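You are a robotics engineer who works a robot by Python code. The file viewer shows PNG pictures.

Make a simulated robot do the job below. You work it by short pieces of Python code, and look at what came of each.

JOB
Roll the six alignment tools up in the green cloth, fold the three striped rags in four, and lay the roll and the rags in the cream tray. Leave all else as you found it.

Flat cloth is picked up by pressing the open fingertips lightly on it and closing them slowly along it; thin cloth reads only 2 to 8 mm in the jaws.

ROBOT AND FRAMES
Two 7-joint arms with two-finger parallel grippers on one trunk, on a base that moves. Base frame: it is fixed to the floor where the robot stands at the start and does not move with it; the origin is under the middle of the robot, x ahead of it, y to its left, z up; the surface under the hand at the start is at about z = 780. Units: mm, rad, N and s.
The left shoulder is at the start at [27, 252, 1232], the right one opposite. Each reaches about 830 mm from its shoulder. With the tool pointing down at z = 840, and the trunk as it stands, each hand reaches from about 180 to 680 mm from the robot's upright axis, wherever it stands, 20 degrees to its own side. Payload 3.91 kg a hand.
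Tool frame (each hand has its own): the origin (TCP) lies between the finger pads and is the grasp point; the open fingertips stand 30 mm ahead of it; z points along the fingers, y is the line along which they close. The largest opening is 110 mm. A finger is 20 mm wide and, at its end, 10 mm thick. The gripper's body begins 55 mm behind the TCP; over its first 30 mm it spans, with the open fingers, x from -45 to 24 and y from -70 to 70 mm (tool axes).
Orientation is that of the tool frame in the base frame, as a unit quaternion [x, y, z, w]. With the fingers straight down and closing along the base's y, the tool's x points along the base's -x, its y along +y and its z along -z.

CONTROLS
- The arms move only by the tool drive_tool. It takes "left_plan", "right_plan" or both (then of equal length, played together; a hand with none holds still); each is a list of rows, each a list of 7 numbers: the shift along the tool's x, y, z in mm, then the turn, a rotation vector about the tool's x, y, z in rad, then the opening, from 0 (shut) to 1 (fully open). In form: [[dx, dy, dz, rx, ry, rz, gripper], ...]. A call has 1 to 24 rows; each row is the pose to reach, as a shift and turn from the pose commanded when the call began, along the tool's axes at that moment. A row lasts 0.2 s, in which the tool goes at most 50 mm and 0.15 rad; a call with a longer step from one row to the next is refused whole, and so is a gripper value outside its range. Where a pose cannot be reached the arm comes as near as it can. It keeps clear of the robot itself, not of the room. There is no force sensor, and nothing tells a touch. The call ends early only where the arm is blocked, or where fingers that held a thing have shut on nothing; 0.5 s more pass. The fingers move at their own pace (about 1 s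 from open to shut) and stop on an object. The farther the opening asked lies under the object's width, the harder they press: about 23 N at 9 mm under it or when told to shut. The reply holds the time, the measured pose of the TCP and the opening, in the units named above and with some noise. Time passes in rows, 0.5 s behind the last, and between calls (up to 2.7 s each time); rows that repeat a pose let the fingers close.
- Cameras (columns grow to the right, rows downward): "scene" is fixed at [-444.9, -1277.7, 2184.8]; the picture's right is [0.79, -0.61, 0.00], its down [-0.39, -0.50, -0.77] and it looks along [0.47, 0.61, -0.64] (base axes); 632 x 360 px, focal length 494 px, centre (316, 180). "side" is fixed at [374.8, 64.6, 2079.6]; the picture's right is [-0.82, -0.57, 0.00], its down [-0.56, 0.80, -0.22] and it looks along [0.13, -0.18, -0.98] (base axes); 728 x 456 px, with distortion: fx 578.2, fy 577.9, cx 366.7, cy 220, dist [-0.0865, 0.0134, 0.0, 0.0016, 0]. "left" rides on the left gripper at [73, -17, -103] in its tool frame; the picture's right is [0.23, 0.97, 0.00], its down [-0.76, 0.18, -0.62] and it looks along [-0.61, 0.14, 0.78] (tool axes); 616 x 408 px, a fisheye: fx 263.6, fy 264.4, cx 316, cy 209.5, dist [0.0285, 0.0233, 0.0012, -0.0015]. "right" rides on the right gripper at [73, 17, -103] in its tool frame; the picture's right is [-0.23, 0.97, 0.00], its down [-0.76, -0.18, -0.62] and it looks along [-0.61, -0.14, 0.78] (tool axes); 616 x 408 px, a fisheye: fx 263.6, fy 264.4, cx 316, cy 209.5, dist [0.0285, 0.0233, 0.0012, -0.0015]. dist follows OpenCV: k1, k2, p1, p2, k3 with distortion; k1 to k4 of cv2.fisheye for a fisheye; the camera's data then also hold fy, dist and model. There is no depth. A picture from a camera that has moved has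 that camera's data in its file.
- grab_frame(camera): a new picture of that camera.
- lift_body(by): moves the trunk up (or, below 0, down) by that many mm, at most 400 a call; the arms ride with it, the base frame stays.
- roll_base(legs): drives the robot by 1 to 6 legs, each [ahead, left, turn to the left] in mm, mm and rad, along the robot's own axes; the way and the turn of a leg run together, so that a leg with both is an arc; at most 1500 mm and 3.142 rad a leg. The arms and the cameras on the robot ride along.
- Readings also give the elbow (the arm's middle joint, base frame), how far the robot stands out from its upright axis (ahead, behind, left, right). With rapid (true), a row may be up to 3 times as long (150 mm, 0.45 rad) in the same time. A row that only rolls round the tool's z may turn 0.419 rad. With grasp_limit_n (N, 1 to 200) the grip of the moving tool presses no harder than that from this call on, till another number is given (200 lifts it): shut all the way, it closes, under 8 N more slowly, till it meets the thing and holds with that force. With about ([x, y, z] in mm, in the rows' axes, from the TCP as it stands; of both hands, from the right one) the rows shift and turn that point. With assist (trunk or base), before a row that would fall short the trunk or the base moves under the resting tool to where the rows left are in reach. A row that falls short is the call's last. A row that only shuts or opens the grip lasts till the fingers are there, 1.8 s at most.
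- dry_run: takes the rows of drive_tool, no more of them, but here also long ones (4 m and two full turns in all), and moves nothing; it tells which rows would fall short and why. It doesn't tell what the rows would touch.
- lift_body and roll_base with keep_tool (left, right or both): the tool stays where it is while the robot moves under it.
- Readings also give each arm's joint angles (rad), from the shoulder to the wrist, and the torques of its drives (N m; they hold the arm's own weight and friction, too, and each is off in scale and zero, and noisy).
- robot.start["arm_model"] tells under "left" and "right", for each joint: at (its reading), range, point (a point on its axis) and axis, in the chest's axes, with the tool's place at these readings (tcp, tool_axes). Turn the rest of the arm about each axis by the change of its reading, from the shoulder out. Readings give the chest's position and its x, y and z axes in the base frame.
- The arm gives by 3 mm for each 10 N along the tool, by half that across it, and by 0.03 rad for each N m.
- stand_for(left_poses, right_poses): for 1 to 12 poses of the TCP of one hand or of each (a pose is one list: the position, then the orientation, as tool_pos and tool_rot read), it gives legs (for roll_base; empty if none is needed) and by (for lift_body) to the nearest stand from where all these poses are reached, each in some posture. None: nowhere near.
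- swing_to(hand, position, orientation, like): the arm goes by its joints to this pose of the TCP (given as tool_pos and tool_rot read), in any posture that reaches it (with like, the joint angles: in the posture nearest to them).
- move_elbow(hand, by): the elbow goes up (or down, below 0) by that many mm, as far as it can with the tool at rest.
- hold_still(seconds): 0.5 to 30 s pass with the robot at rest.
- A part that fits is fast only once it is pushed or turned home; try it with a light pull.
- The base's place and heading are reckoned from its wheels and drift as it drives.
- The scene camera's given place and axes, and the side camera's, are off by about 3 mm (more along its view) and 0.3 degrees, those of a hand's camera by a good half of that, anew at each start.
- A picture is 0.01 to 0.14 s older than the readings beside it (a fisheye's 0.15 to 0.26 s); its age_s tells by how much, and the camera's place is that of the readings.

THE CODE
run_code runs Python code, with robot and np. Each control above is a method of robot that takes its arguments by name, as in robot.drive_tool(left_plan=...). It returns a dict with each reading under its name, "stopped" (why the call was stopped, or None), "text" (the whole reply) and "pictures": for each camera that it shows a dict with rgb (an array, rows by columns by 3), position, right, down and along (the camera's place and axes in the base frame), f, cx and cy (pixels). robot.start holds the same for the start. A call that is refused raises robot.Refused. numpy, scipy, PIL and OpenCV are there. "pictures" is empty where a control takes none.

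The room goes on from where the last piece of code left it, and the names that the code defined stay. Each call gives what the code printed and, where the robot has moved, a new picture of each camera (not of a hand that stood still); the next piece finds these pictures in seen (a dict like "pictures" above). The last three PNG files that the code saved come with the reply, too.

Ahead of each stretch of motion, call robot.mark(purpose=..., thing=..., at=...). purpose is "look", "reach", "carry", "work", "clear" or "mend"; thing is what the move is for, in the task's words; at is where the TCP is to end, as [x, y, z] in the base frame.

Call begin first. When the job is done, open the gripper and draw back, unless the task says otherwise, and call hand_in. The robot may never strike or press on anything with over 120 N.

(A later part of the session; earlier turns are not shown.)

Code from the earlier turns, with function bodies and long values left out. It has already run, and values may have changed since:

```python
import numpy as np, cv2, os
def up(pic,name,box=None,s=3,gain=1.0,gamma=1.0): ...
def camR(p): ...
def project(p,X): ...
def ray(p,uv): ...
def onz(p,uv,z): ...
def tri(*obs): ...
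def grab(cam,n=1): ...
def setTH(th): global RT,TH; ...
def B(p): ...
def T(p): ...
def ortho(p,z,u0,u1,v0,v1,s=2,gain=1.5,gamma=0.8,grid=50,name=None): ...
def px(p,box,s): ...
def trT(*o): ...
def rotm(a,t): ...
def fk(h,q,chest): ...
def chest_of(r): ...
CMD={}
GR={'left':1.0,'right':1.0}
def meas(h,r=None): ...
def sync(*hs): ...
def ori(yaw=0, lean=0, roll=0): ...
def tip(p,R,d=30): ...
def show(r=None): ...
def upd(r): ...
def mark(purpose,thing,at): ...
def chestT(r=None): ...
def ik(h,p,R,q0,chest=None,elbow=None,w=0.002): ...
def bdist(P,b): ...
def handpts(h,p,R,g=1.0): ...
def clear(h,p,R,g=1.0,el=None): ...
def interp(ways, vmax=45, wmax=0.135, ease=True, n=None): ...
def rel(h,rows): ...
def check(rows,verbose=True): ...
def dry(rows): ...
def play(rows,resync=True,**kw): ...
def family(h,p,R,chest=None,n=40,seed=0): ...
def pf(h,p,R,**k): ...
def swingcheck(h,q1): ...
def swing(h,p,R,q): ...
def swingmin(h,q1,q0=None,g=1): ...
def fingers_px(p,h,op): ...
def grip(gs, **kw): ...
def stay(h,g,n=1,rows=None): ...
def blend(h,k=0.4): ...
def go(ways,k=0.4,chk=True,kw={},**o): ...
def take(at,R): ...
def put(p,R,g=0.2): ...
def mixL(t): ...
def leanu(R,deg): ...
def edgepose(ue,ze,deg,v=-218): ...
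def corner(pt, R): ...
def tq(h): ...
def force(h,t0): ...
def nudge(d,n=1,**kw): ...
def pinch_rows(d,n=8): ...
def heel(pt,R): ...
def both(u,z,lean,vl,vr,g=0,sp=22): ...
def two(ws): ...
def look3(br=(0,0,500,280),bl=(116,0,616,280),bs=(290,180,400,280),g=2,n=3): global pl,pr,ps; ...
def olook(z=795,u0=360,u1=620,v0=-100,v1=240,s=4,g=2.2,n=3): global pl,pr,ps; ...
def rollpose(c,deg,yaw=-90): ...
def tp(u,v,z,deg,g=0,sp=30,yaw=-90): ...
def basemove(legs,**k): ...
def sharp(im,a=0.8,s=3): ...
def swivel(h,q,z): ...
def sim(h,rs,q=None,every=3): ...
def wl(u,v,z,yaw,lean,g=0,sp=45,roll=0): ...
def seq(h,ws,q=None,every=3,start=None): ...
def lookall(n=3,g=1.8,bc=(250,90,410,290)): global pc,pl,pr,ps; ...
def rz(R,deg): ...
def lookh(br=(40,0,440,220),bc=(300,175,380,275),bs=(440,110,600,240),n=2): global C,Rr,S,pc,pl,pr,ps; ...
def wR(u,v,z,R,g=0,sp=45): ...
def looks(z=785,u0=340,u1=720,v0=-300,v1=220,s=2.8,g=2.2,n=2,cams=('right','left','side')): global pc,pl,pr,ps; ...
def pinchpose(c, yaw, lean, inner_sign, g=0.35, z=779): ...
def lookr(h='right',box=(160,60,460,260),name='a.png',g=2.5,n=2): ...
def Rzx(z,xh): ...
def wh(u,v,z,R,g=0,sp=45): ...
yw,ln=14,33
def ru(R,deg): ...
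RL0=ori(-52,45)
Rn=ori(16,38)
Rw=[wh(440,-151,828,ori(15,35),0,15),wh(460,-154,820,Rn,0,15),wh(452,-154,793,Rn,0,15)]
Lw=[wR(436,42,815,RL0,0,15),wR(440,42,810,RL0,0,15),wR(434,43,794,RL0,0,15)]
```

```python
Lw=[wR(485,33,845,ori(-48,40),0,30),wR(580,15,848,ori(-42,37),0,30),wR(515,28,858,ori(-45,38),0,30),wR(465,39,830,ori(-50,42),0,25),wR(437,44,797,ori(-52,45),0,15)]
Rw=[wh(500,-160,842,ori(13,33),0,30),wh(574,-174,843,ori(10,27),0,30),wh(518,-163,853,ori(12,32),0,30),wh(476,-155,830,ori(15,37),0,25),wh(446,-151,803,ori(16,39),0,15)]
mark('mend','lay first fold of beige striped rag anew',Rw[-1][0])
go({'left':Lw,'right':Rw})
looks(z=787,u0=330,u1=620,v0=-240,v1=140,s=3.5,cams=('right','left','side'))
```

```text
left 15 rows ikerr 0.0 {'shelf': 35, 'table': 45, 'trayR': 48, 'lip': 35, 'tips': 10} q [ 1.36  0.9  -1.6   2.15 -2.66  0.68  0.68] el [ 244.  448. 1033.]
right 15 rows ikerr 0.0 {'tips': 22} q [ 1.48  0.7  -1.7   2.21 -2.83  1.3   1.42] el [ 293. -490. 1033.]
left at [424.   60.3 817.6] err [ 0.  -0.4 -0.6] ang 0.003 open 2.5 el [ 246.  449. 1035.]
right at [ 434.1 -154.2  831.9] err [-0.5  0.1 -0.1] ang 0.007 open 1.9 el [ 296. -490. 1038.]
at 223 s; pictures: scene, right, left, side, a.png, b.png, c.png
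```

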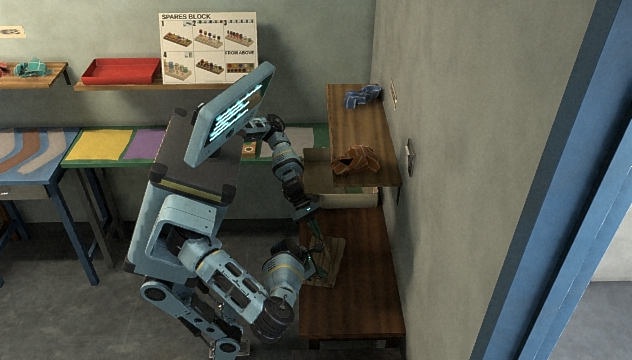

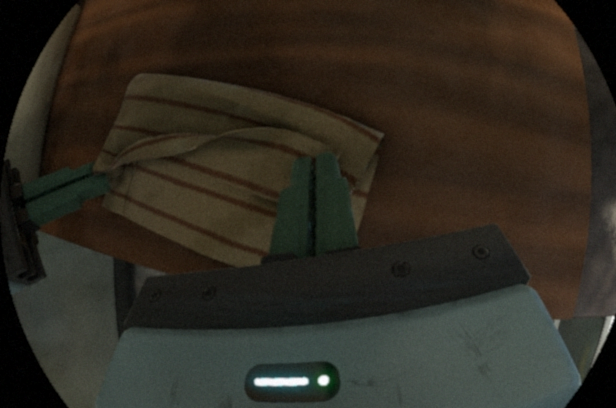

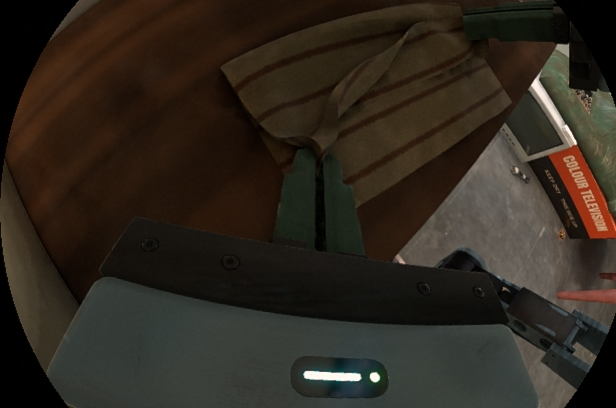

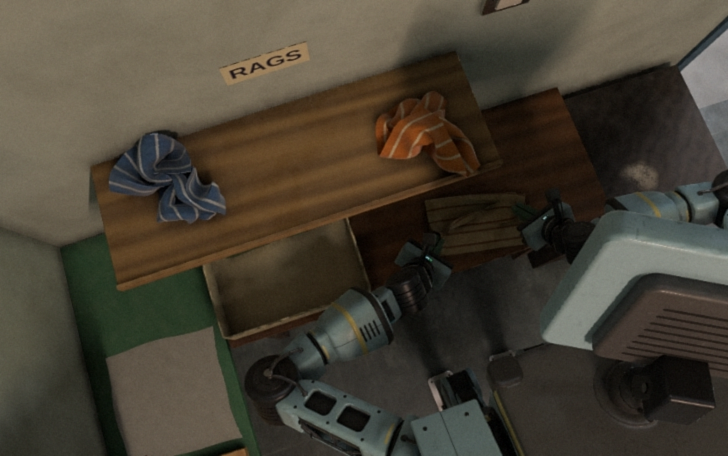

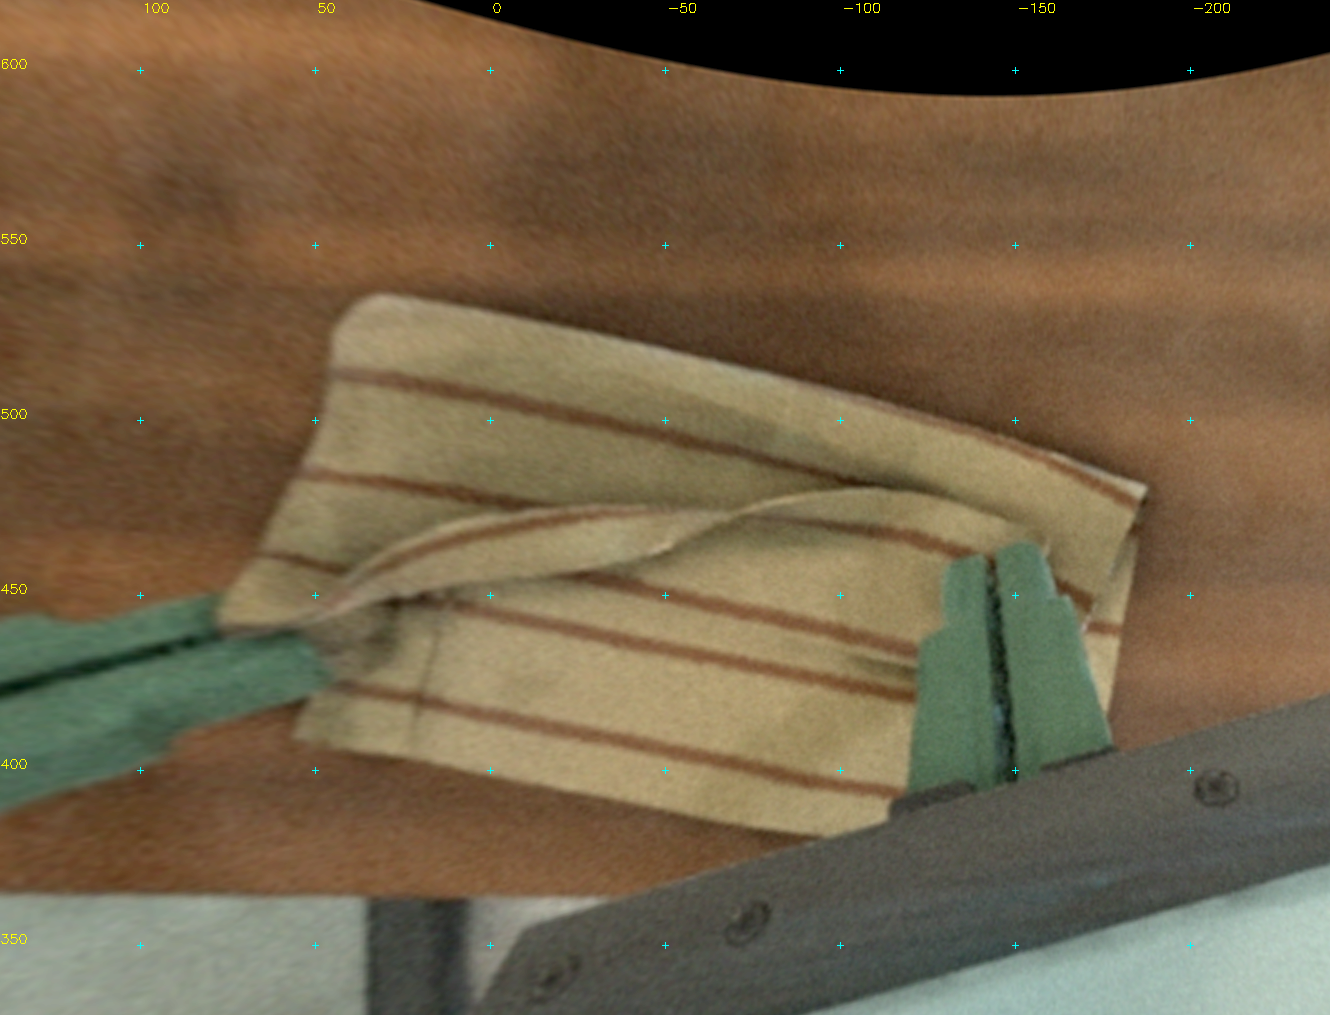

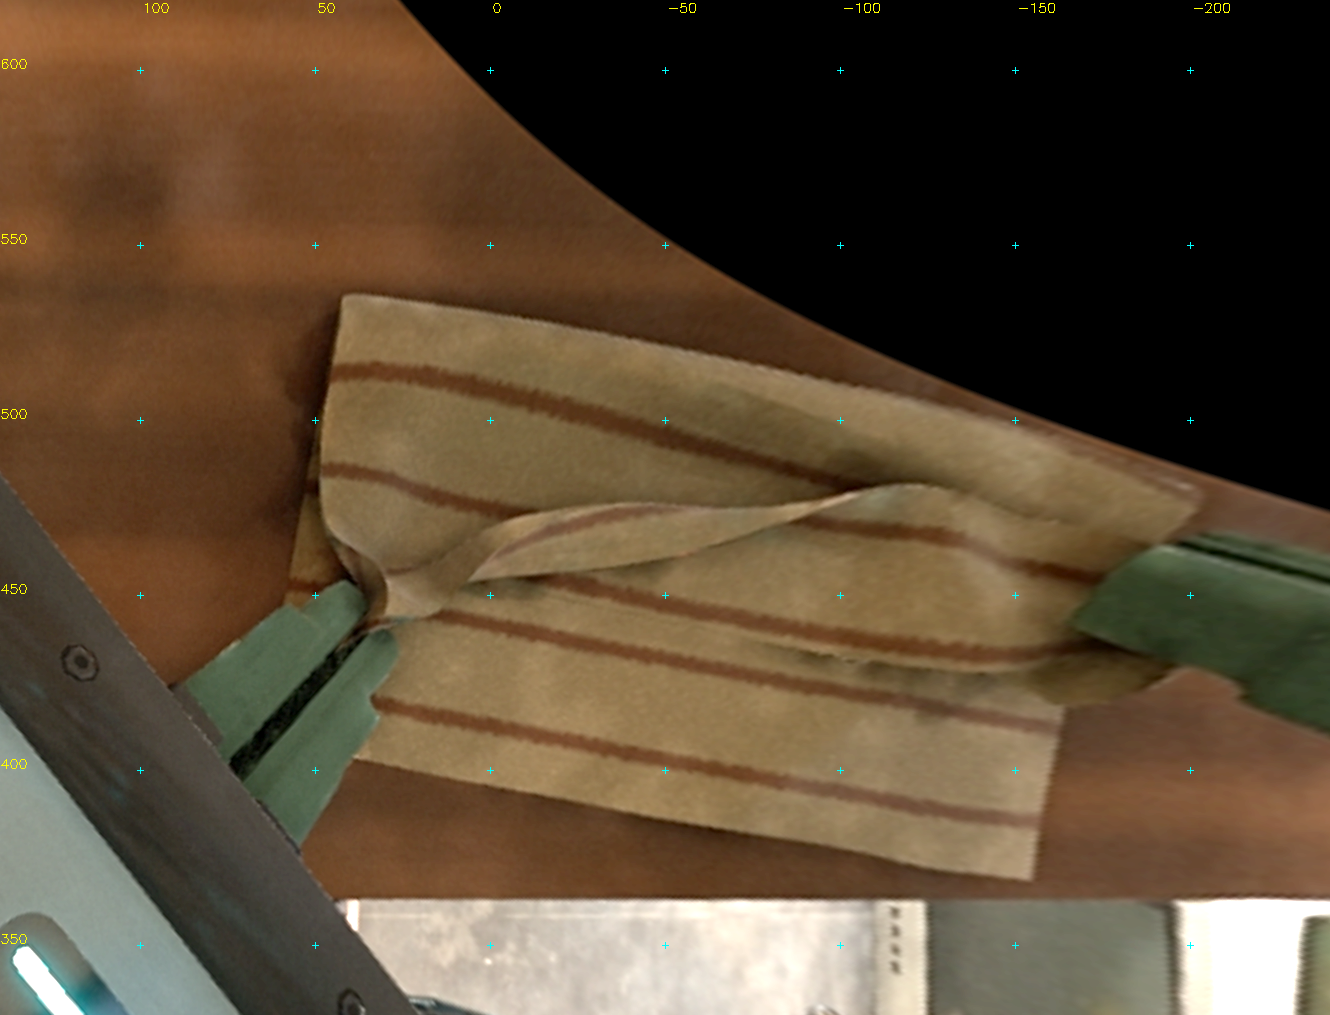

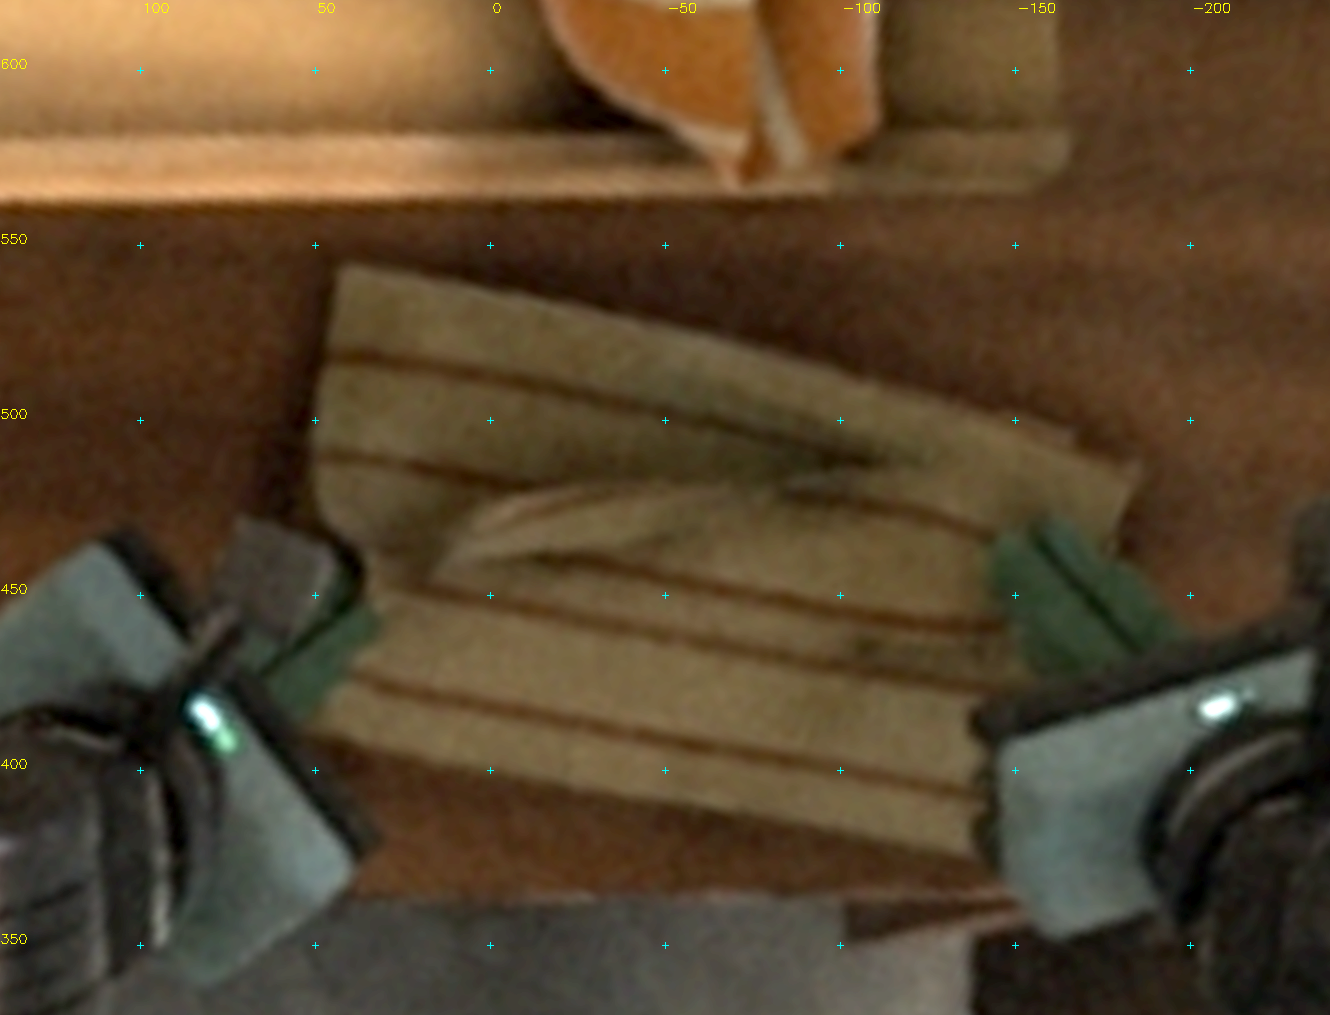

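```python
p,R=CMD['right']
rows={'right':[(p,R,0.25),(p,R,0.3),(p,R,0.3)]}
GRs=GR['right']; GR['right']=0.3
rows['right']+=interp({'right':[(p+[-12,-8,22],ori(14,35),0.3,15),(p+[-15,-30,65],ori(12,28),0.3,25)]})['right']; GR['right']=GRs
check(rows)
mark('clear','beige striped rag, right corner',rows['right'][-1][0])
play(rows,resync=False)
looks(z=787,u0=330,u1=620,v0=-240,v1=140,s=3.5,cams=('right','left','side'))
```

```text
right 8 rows ikerr 0.0 {'tips': 22} q [ 1.66  0.77 -1.6   2.32 -2.4   1.44  1.39] el [ 300. -509. 1084.]
right at [ 419.3 -184.6  896.9] err [-0.  -0.4 -0. ] ang 0.005 open 32.9 el [ 299. -511. 1084.]
at 225 s; pictures: scene, right, side, a.png, b.png, c.png
```

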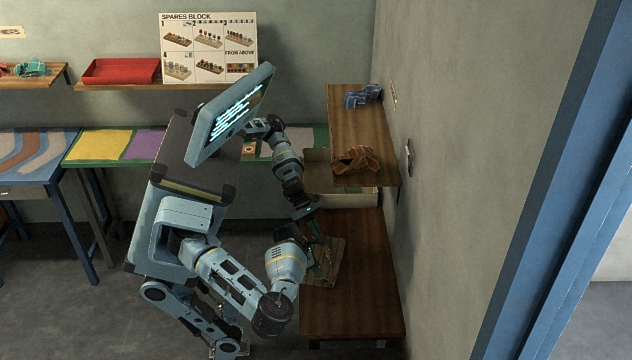

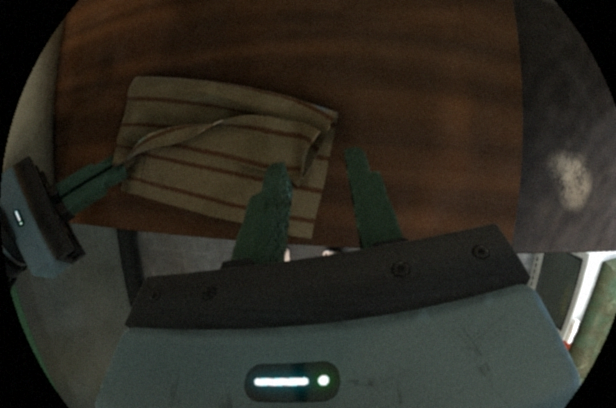

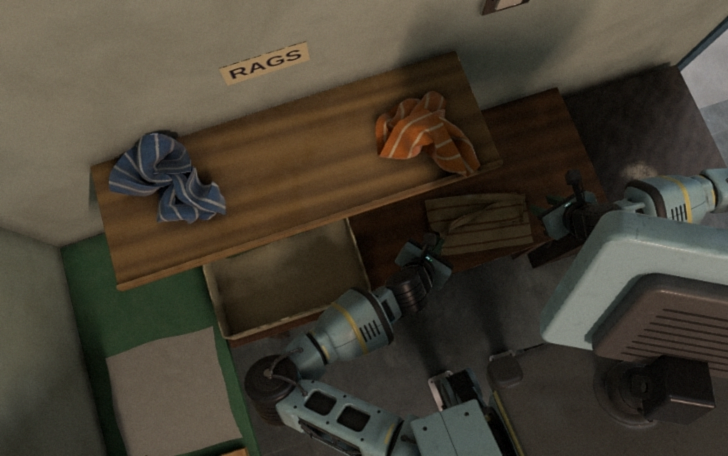

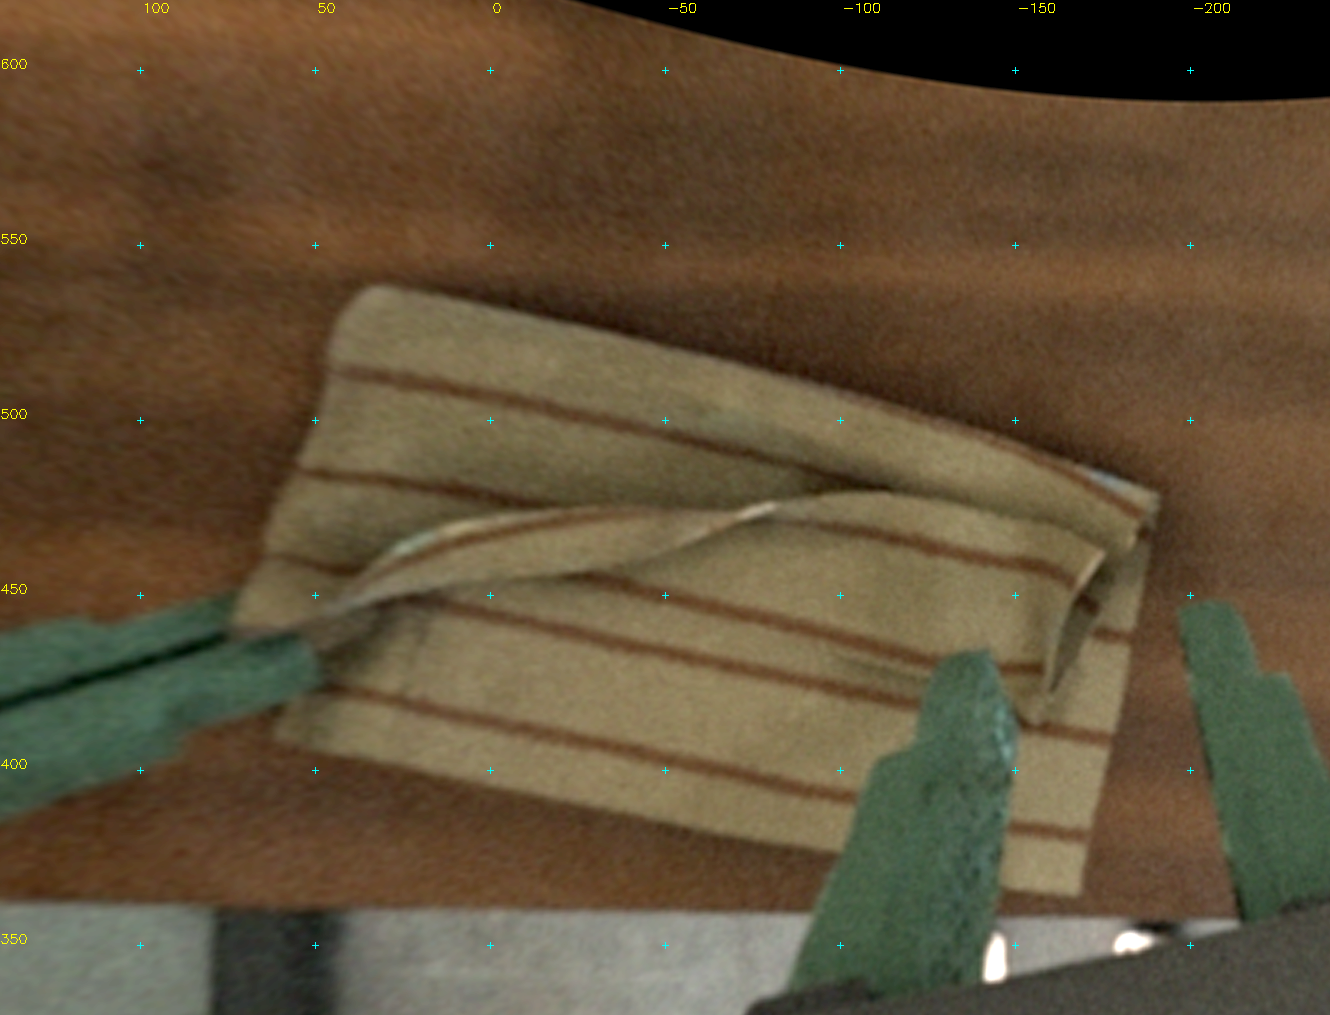

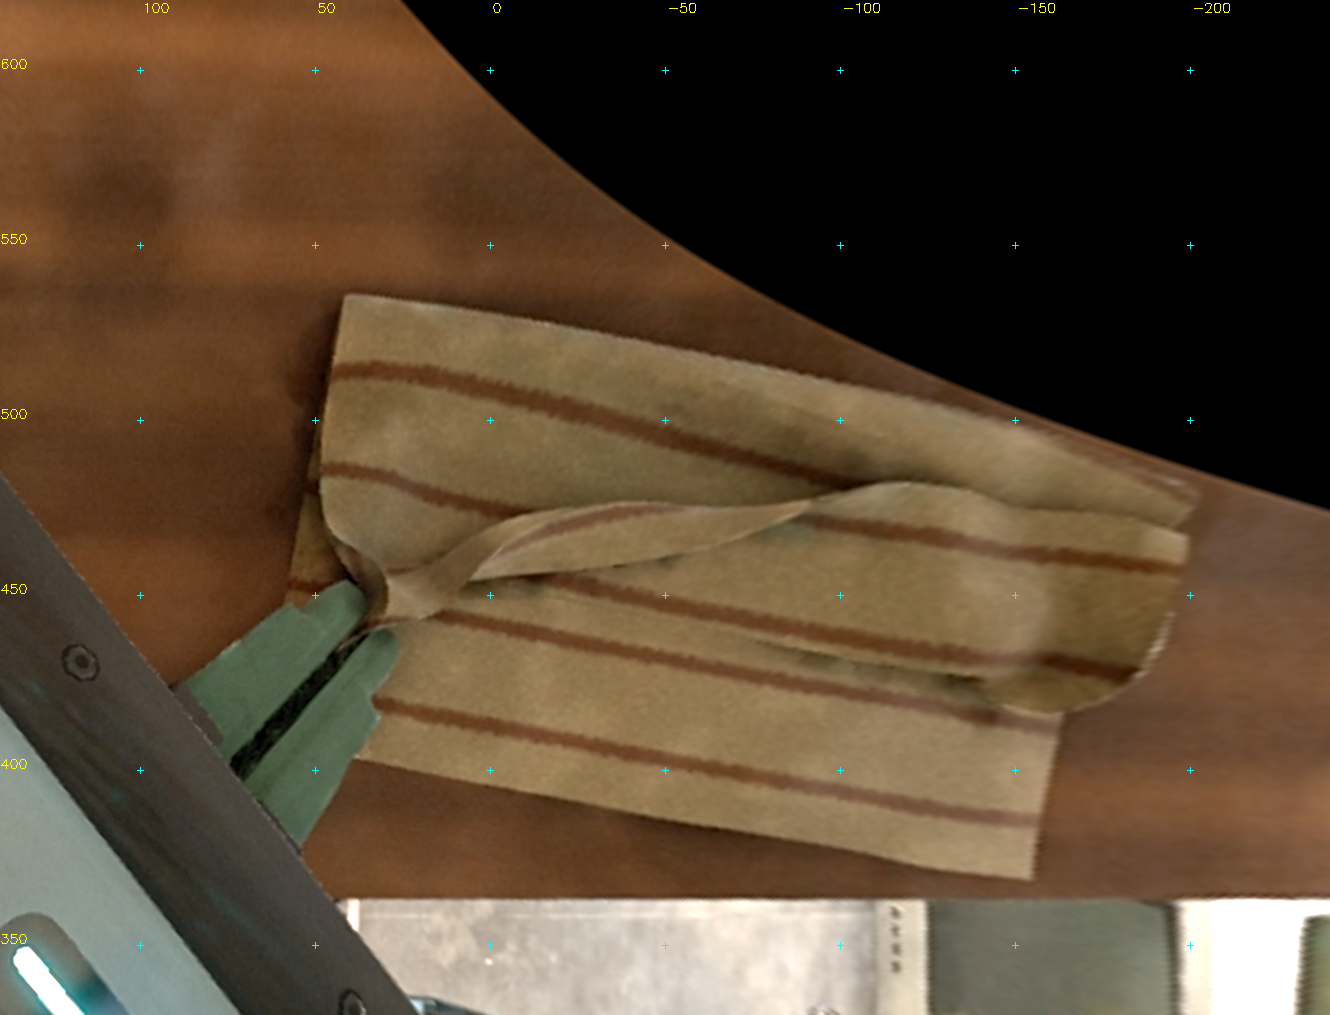

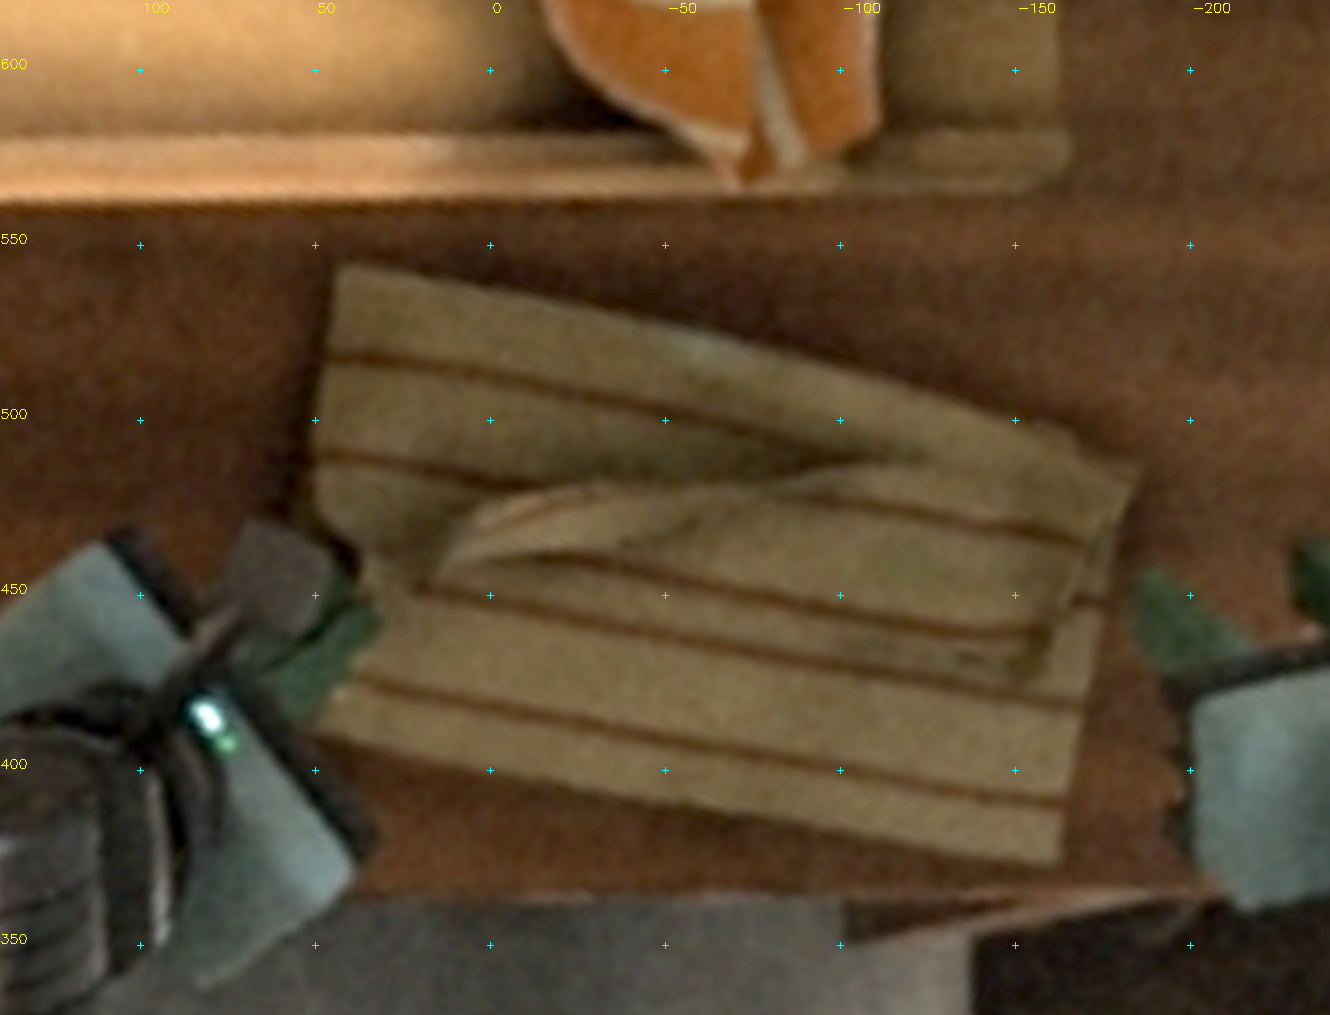

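```python
pr=grab('right',4); pl=grab('left',3)
up(pr,'a.png',box=(100,60,380,250),s=5,gain=2.4,gamma=0.8); up(pl,'b.png',box=(210,0,530,210),s=4.5,gain=2.4,gamma=0.8)
Rr=px(pr,(100,60,380,250),5); L=px(pl,(210,0,530,210),4.5)
def oo(p,u,v,z): return (p,tuple(project(p,B(np.array([u,v,z])))[0]))
print('B',trT(oo(pr,463,-176,787),oo(pl,467,-199,787)))
print('s1 end',trT(oo(pr,453,-168,787),oo(pl,458,-197,787)))
print('s2 end',trT(oo(pr,429,-160,787),oo(pl,426,-185,787)))
print('crease end',trT(oo(pr,478,-191,787),oo(pl,480,-202,787)))
print('C',trT(oo(pr,364.5,-169,787),oo(pl,369,-155,787)))
print('crease left',trT(oo(pr,537,35,787),oo(pl,536,42,787)))
print('s4 left',trT(oo(pr,514,46,787),oo(pl,513.5,46,787)))
```

```text
B (array([ 462.7, -177. ,  798.8]), [[-0.1, -1.2], [0.7, 0.8]])
s1 end (array([ 453.4, -169.8,  801.8]), [[-0.1, -1.6], [1.0, 1.1]])
s2 end (array([ 427.7, -162.2,  799.9]), [[0.0, 2.2], [-1.4, -1.4]])
crease end (array([ 477.5, -191.2,  792.8]), [[-0.1, -0.5], [0.3, 0.3]])
C (array([ 364.1, -168.2,  779.2]), [[0.1, -2.1], [1.5, 1.3]])
crease left (array([539.5,  40.5, 781.7]), [[-0.1, -0.2], [0.2, 0.2]])
s4 left (array([513.8,  46. , 786.9]), [[0.1, 0.2], [-0.2, -0.2]])
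at 225 s; pictures: a.png, b.png
```

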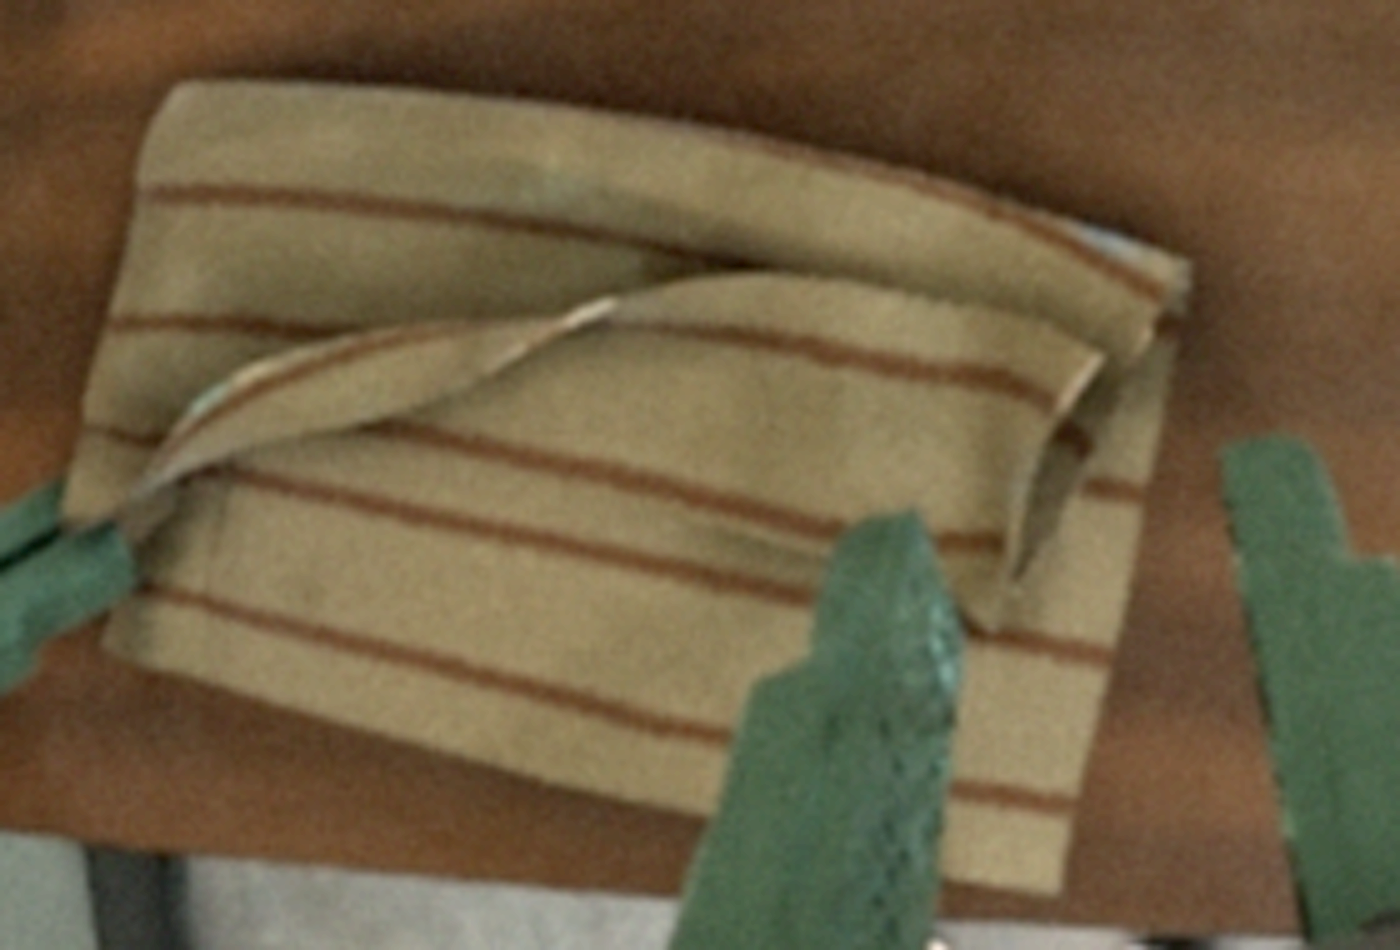

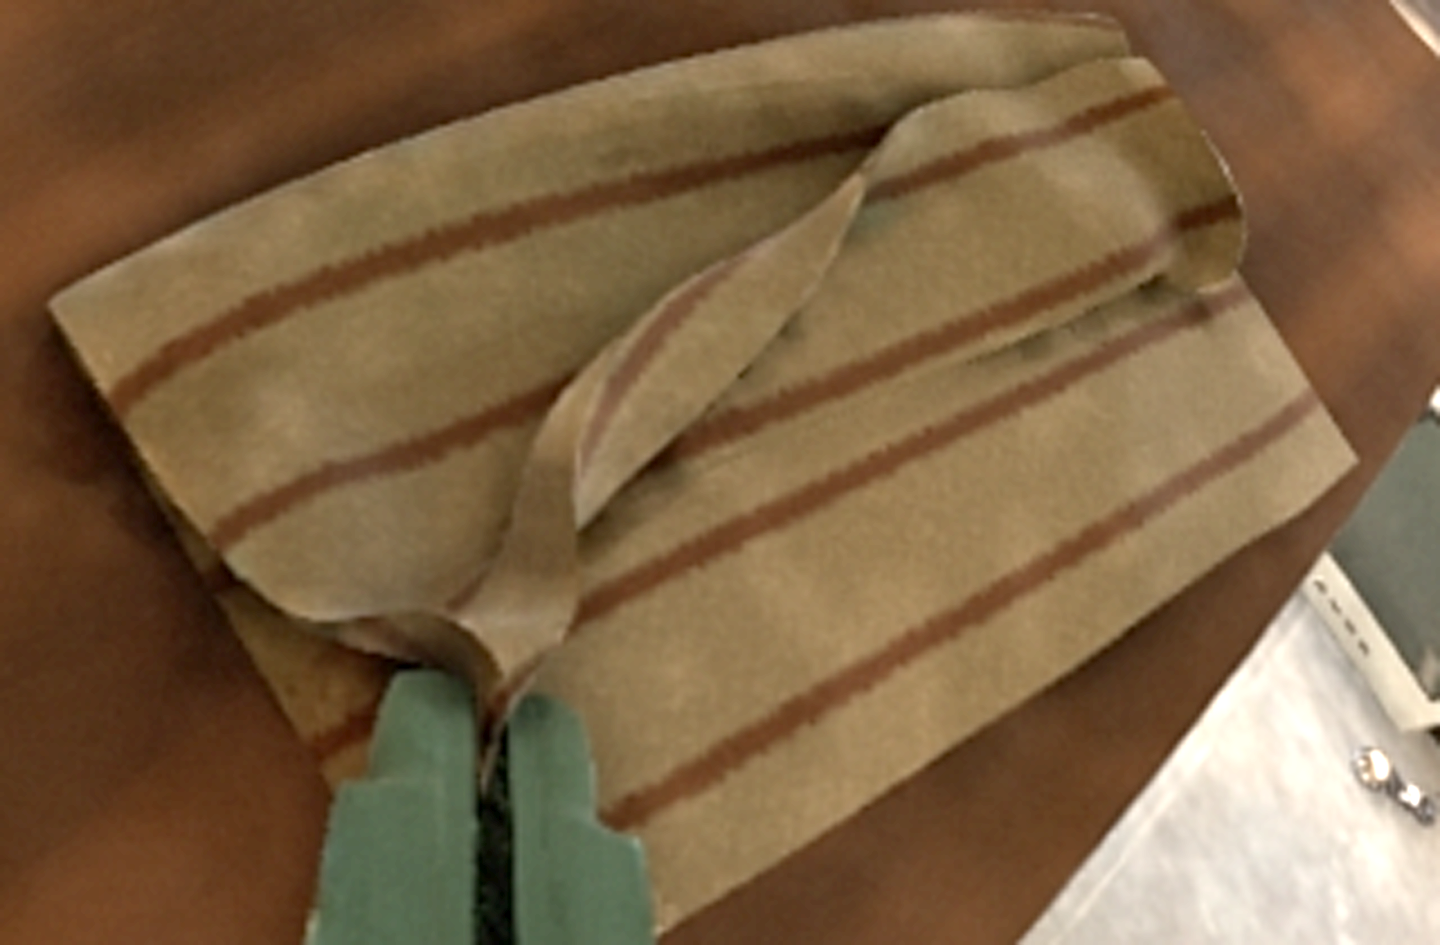

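```python
RLn=rz(ori(-52,45),70)
Lw=[wR(435,44,800,rz(ori(-52,45),35),0,15),wR(431,44,797,RLn,0,15)]
Rs=ori(-8,8)
Rw=[wh(455,-172,840,ori(3,18),0.15,25),wh(480,-166,815,Rs,0.05,25)]
mark('mend','turn back edge of beige striped rag',Lw[-1][0])
go({'left':Lw,'right':Rw})
looks(z=787,u0=330,u1=620,v0=-240,v1=140,s=3.5,cams=('right','left','side'))
```

```text
left 11 rows ikerr 0.0 {'table': 20, 'trayR': 49, 'tips': 8} q [ 1.67  0.87 -1.97  2.17 -2.84  0.61 -0.2 ] el [ 278.  441. 1082.]
right 11 rows ikerr 0.0 {'tips': 35} q [ 1.63  0.54 -1.53  1.8  -2.03  1.48  1.41] el [ 337. -445. 1064.]
left at [417.8  61.2 818.7] err [-0.1  0.5  0.5] ang 0.003 open 2.5 el [ 258.  449. 1055.]
right at [ 485.  -166.9  845.6] err [ 0.3 -0.3 -0.4] ang 0.004 open 5.7 el [ 336. -446. 1062.]
at 228 s; pictures: scene, right, left, side, a.png, b.png, c.png
```

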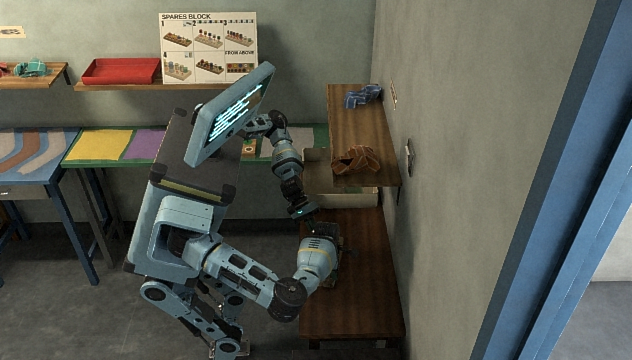

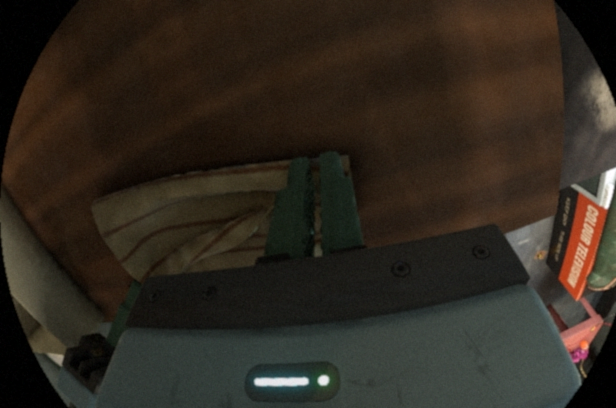

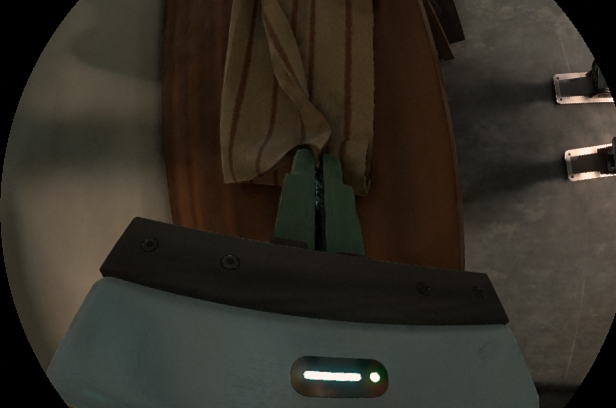

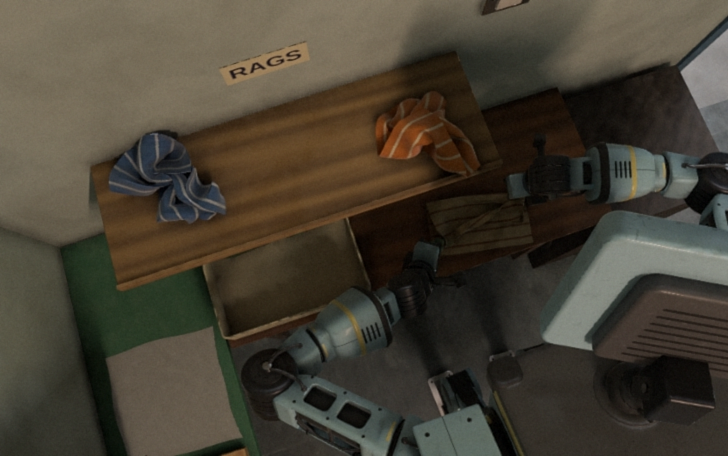

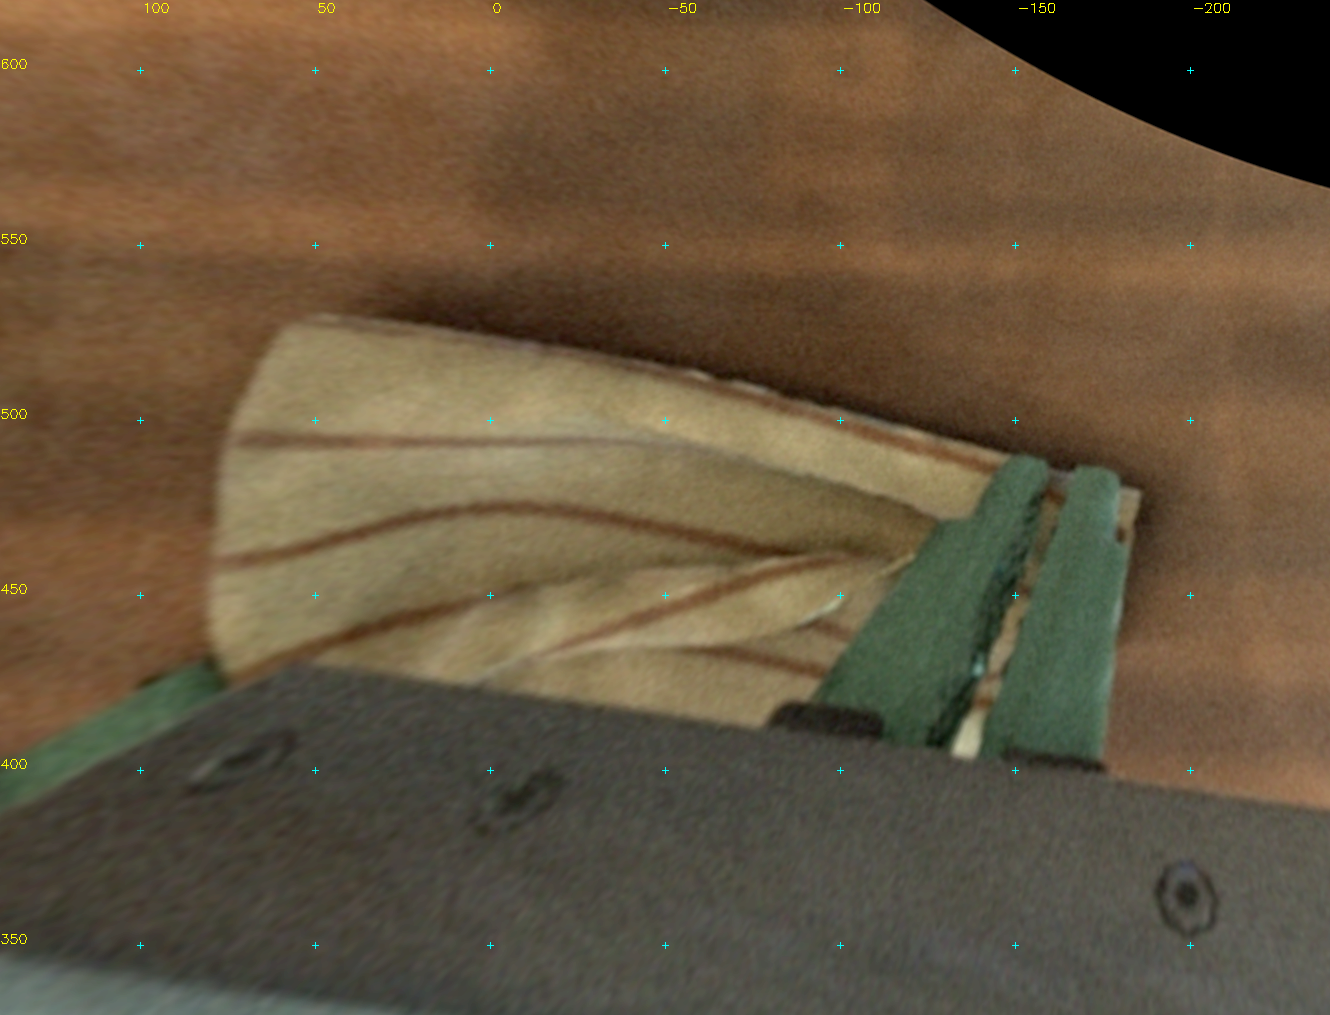

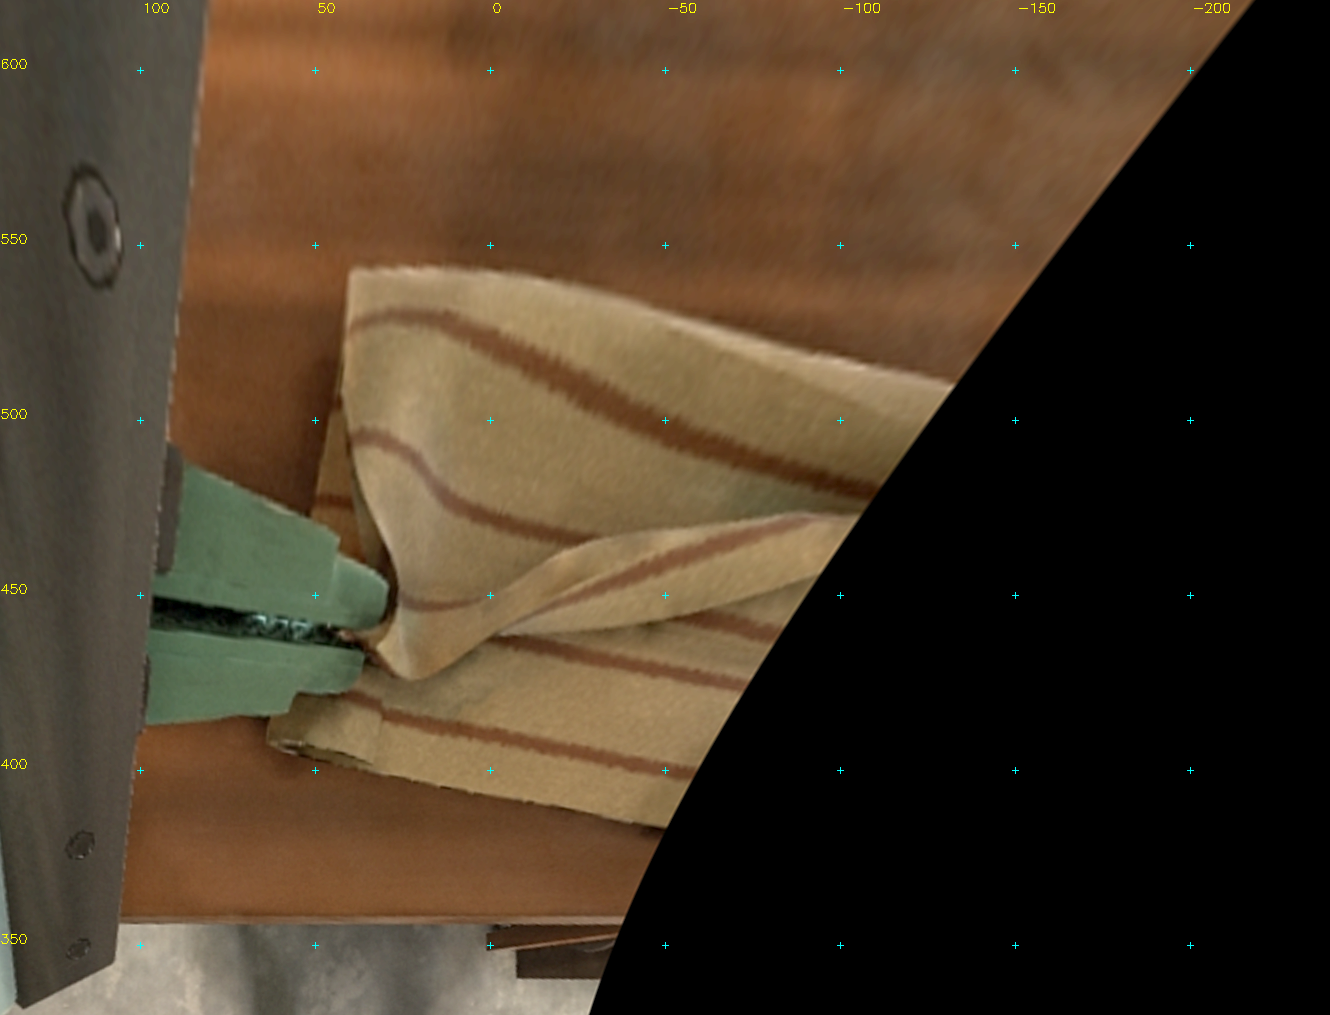

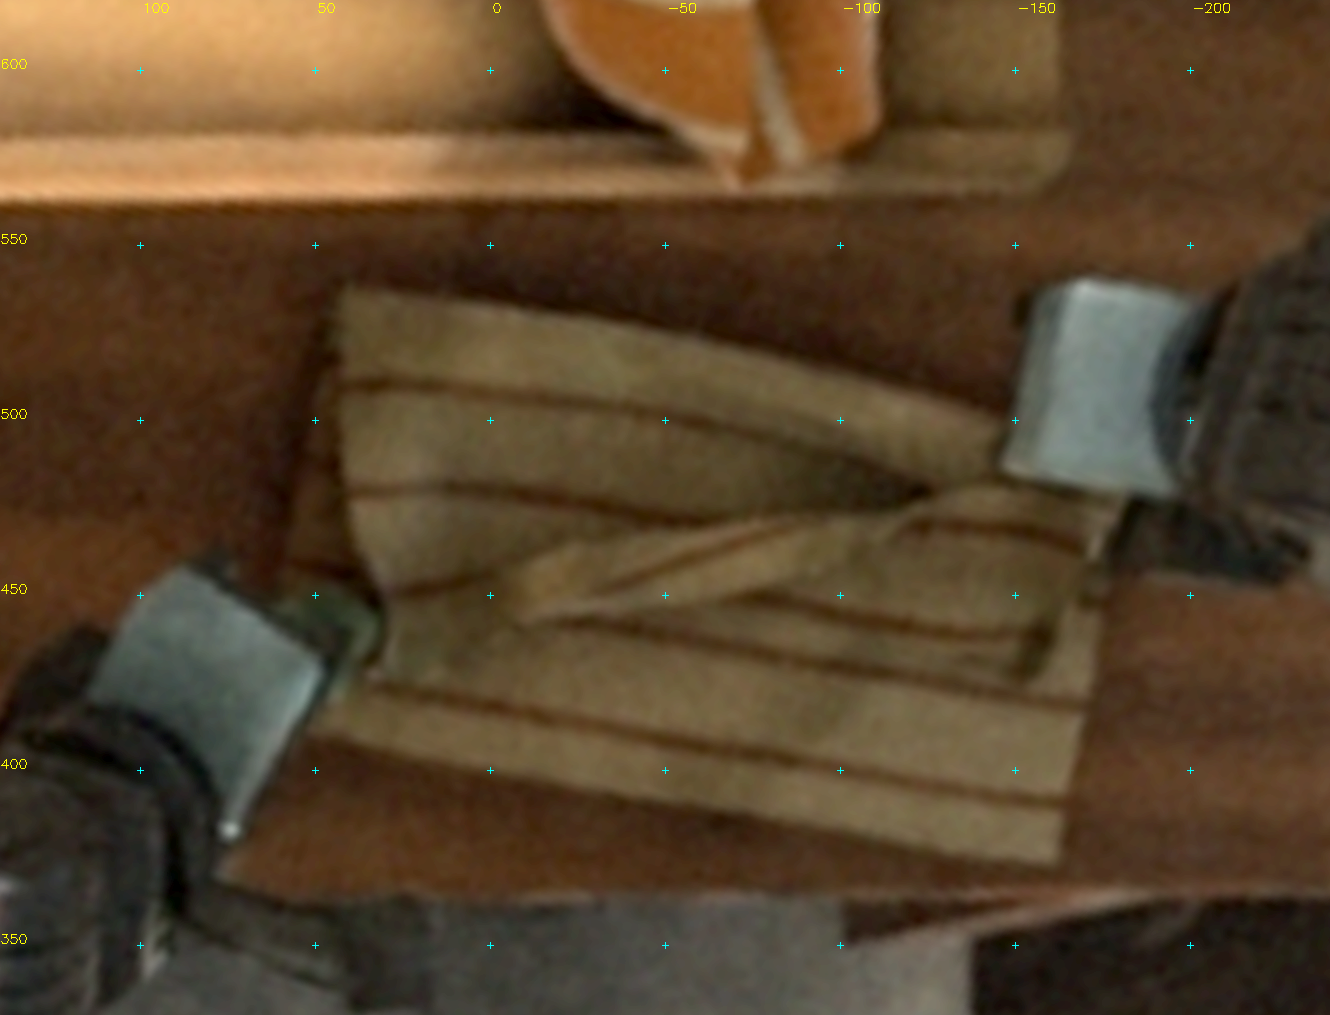

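```python
Rg=ori(-18,4)
ways={'right':[wR(462,-166,812,Rg,0.4,12),wR(456,-164,791,Rg,0.4,10)]}
mark('mend','regrip beige striped rag at its true right corner',ways['right'][-1][0])
go(ways,k=0)
pr=lookr(box=(200,100,420,260)); ps=grab('side',3); ortho(ps,790,400,520,-230,-90,s=7,gain=2.2,name='b.png');
```

```text
right 6 rows ikerr 0.0 {'tips': 10} q [ 1.56  0.54 -1.52  1.83 -2.04  1.5   1.6 ] el [ 329. -445. 1044.]
right at [ 453.9 -163.5  820.5] err [-0.1 -0.2 -0.4] ang 0.005 open 44.3 el [ 330. -444. 1046.]
at 229 s; pictures: scene, right, side, a.png, b.png
```

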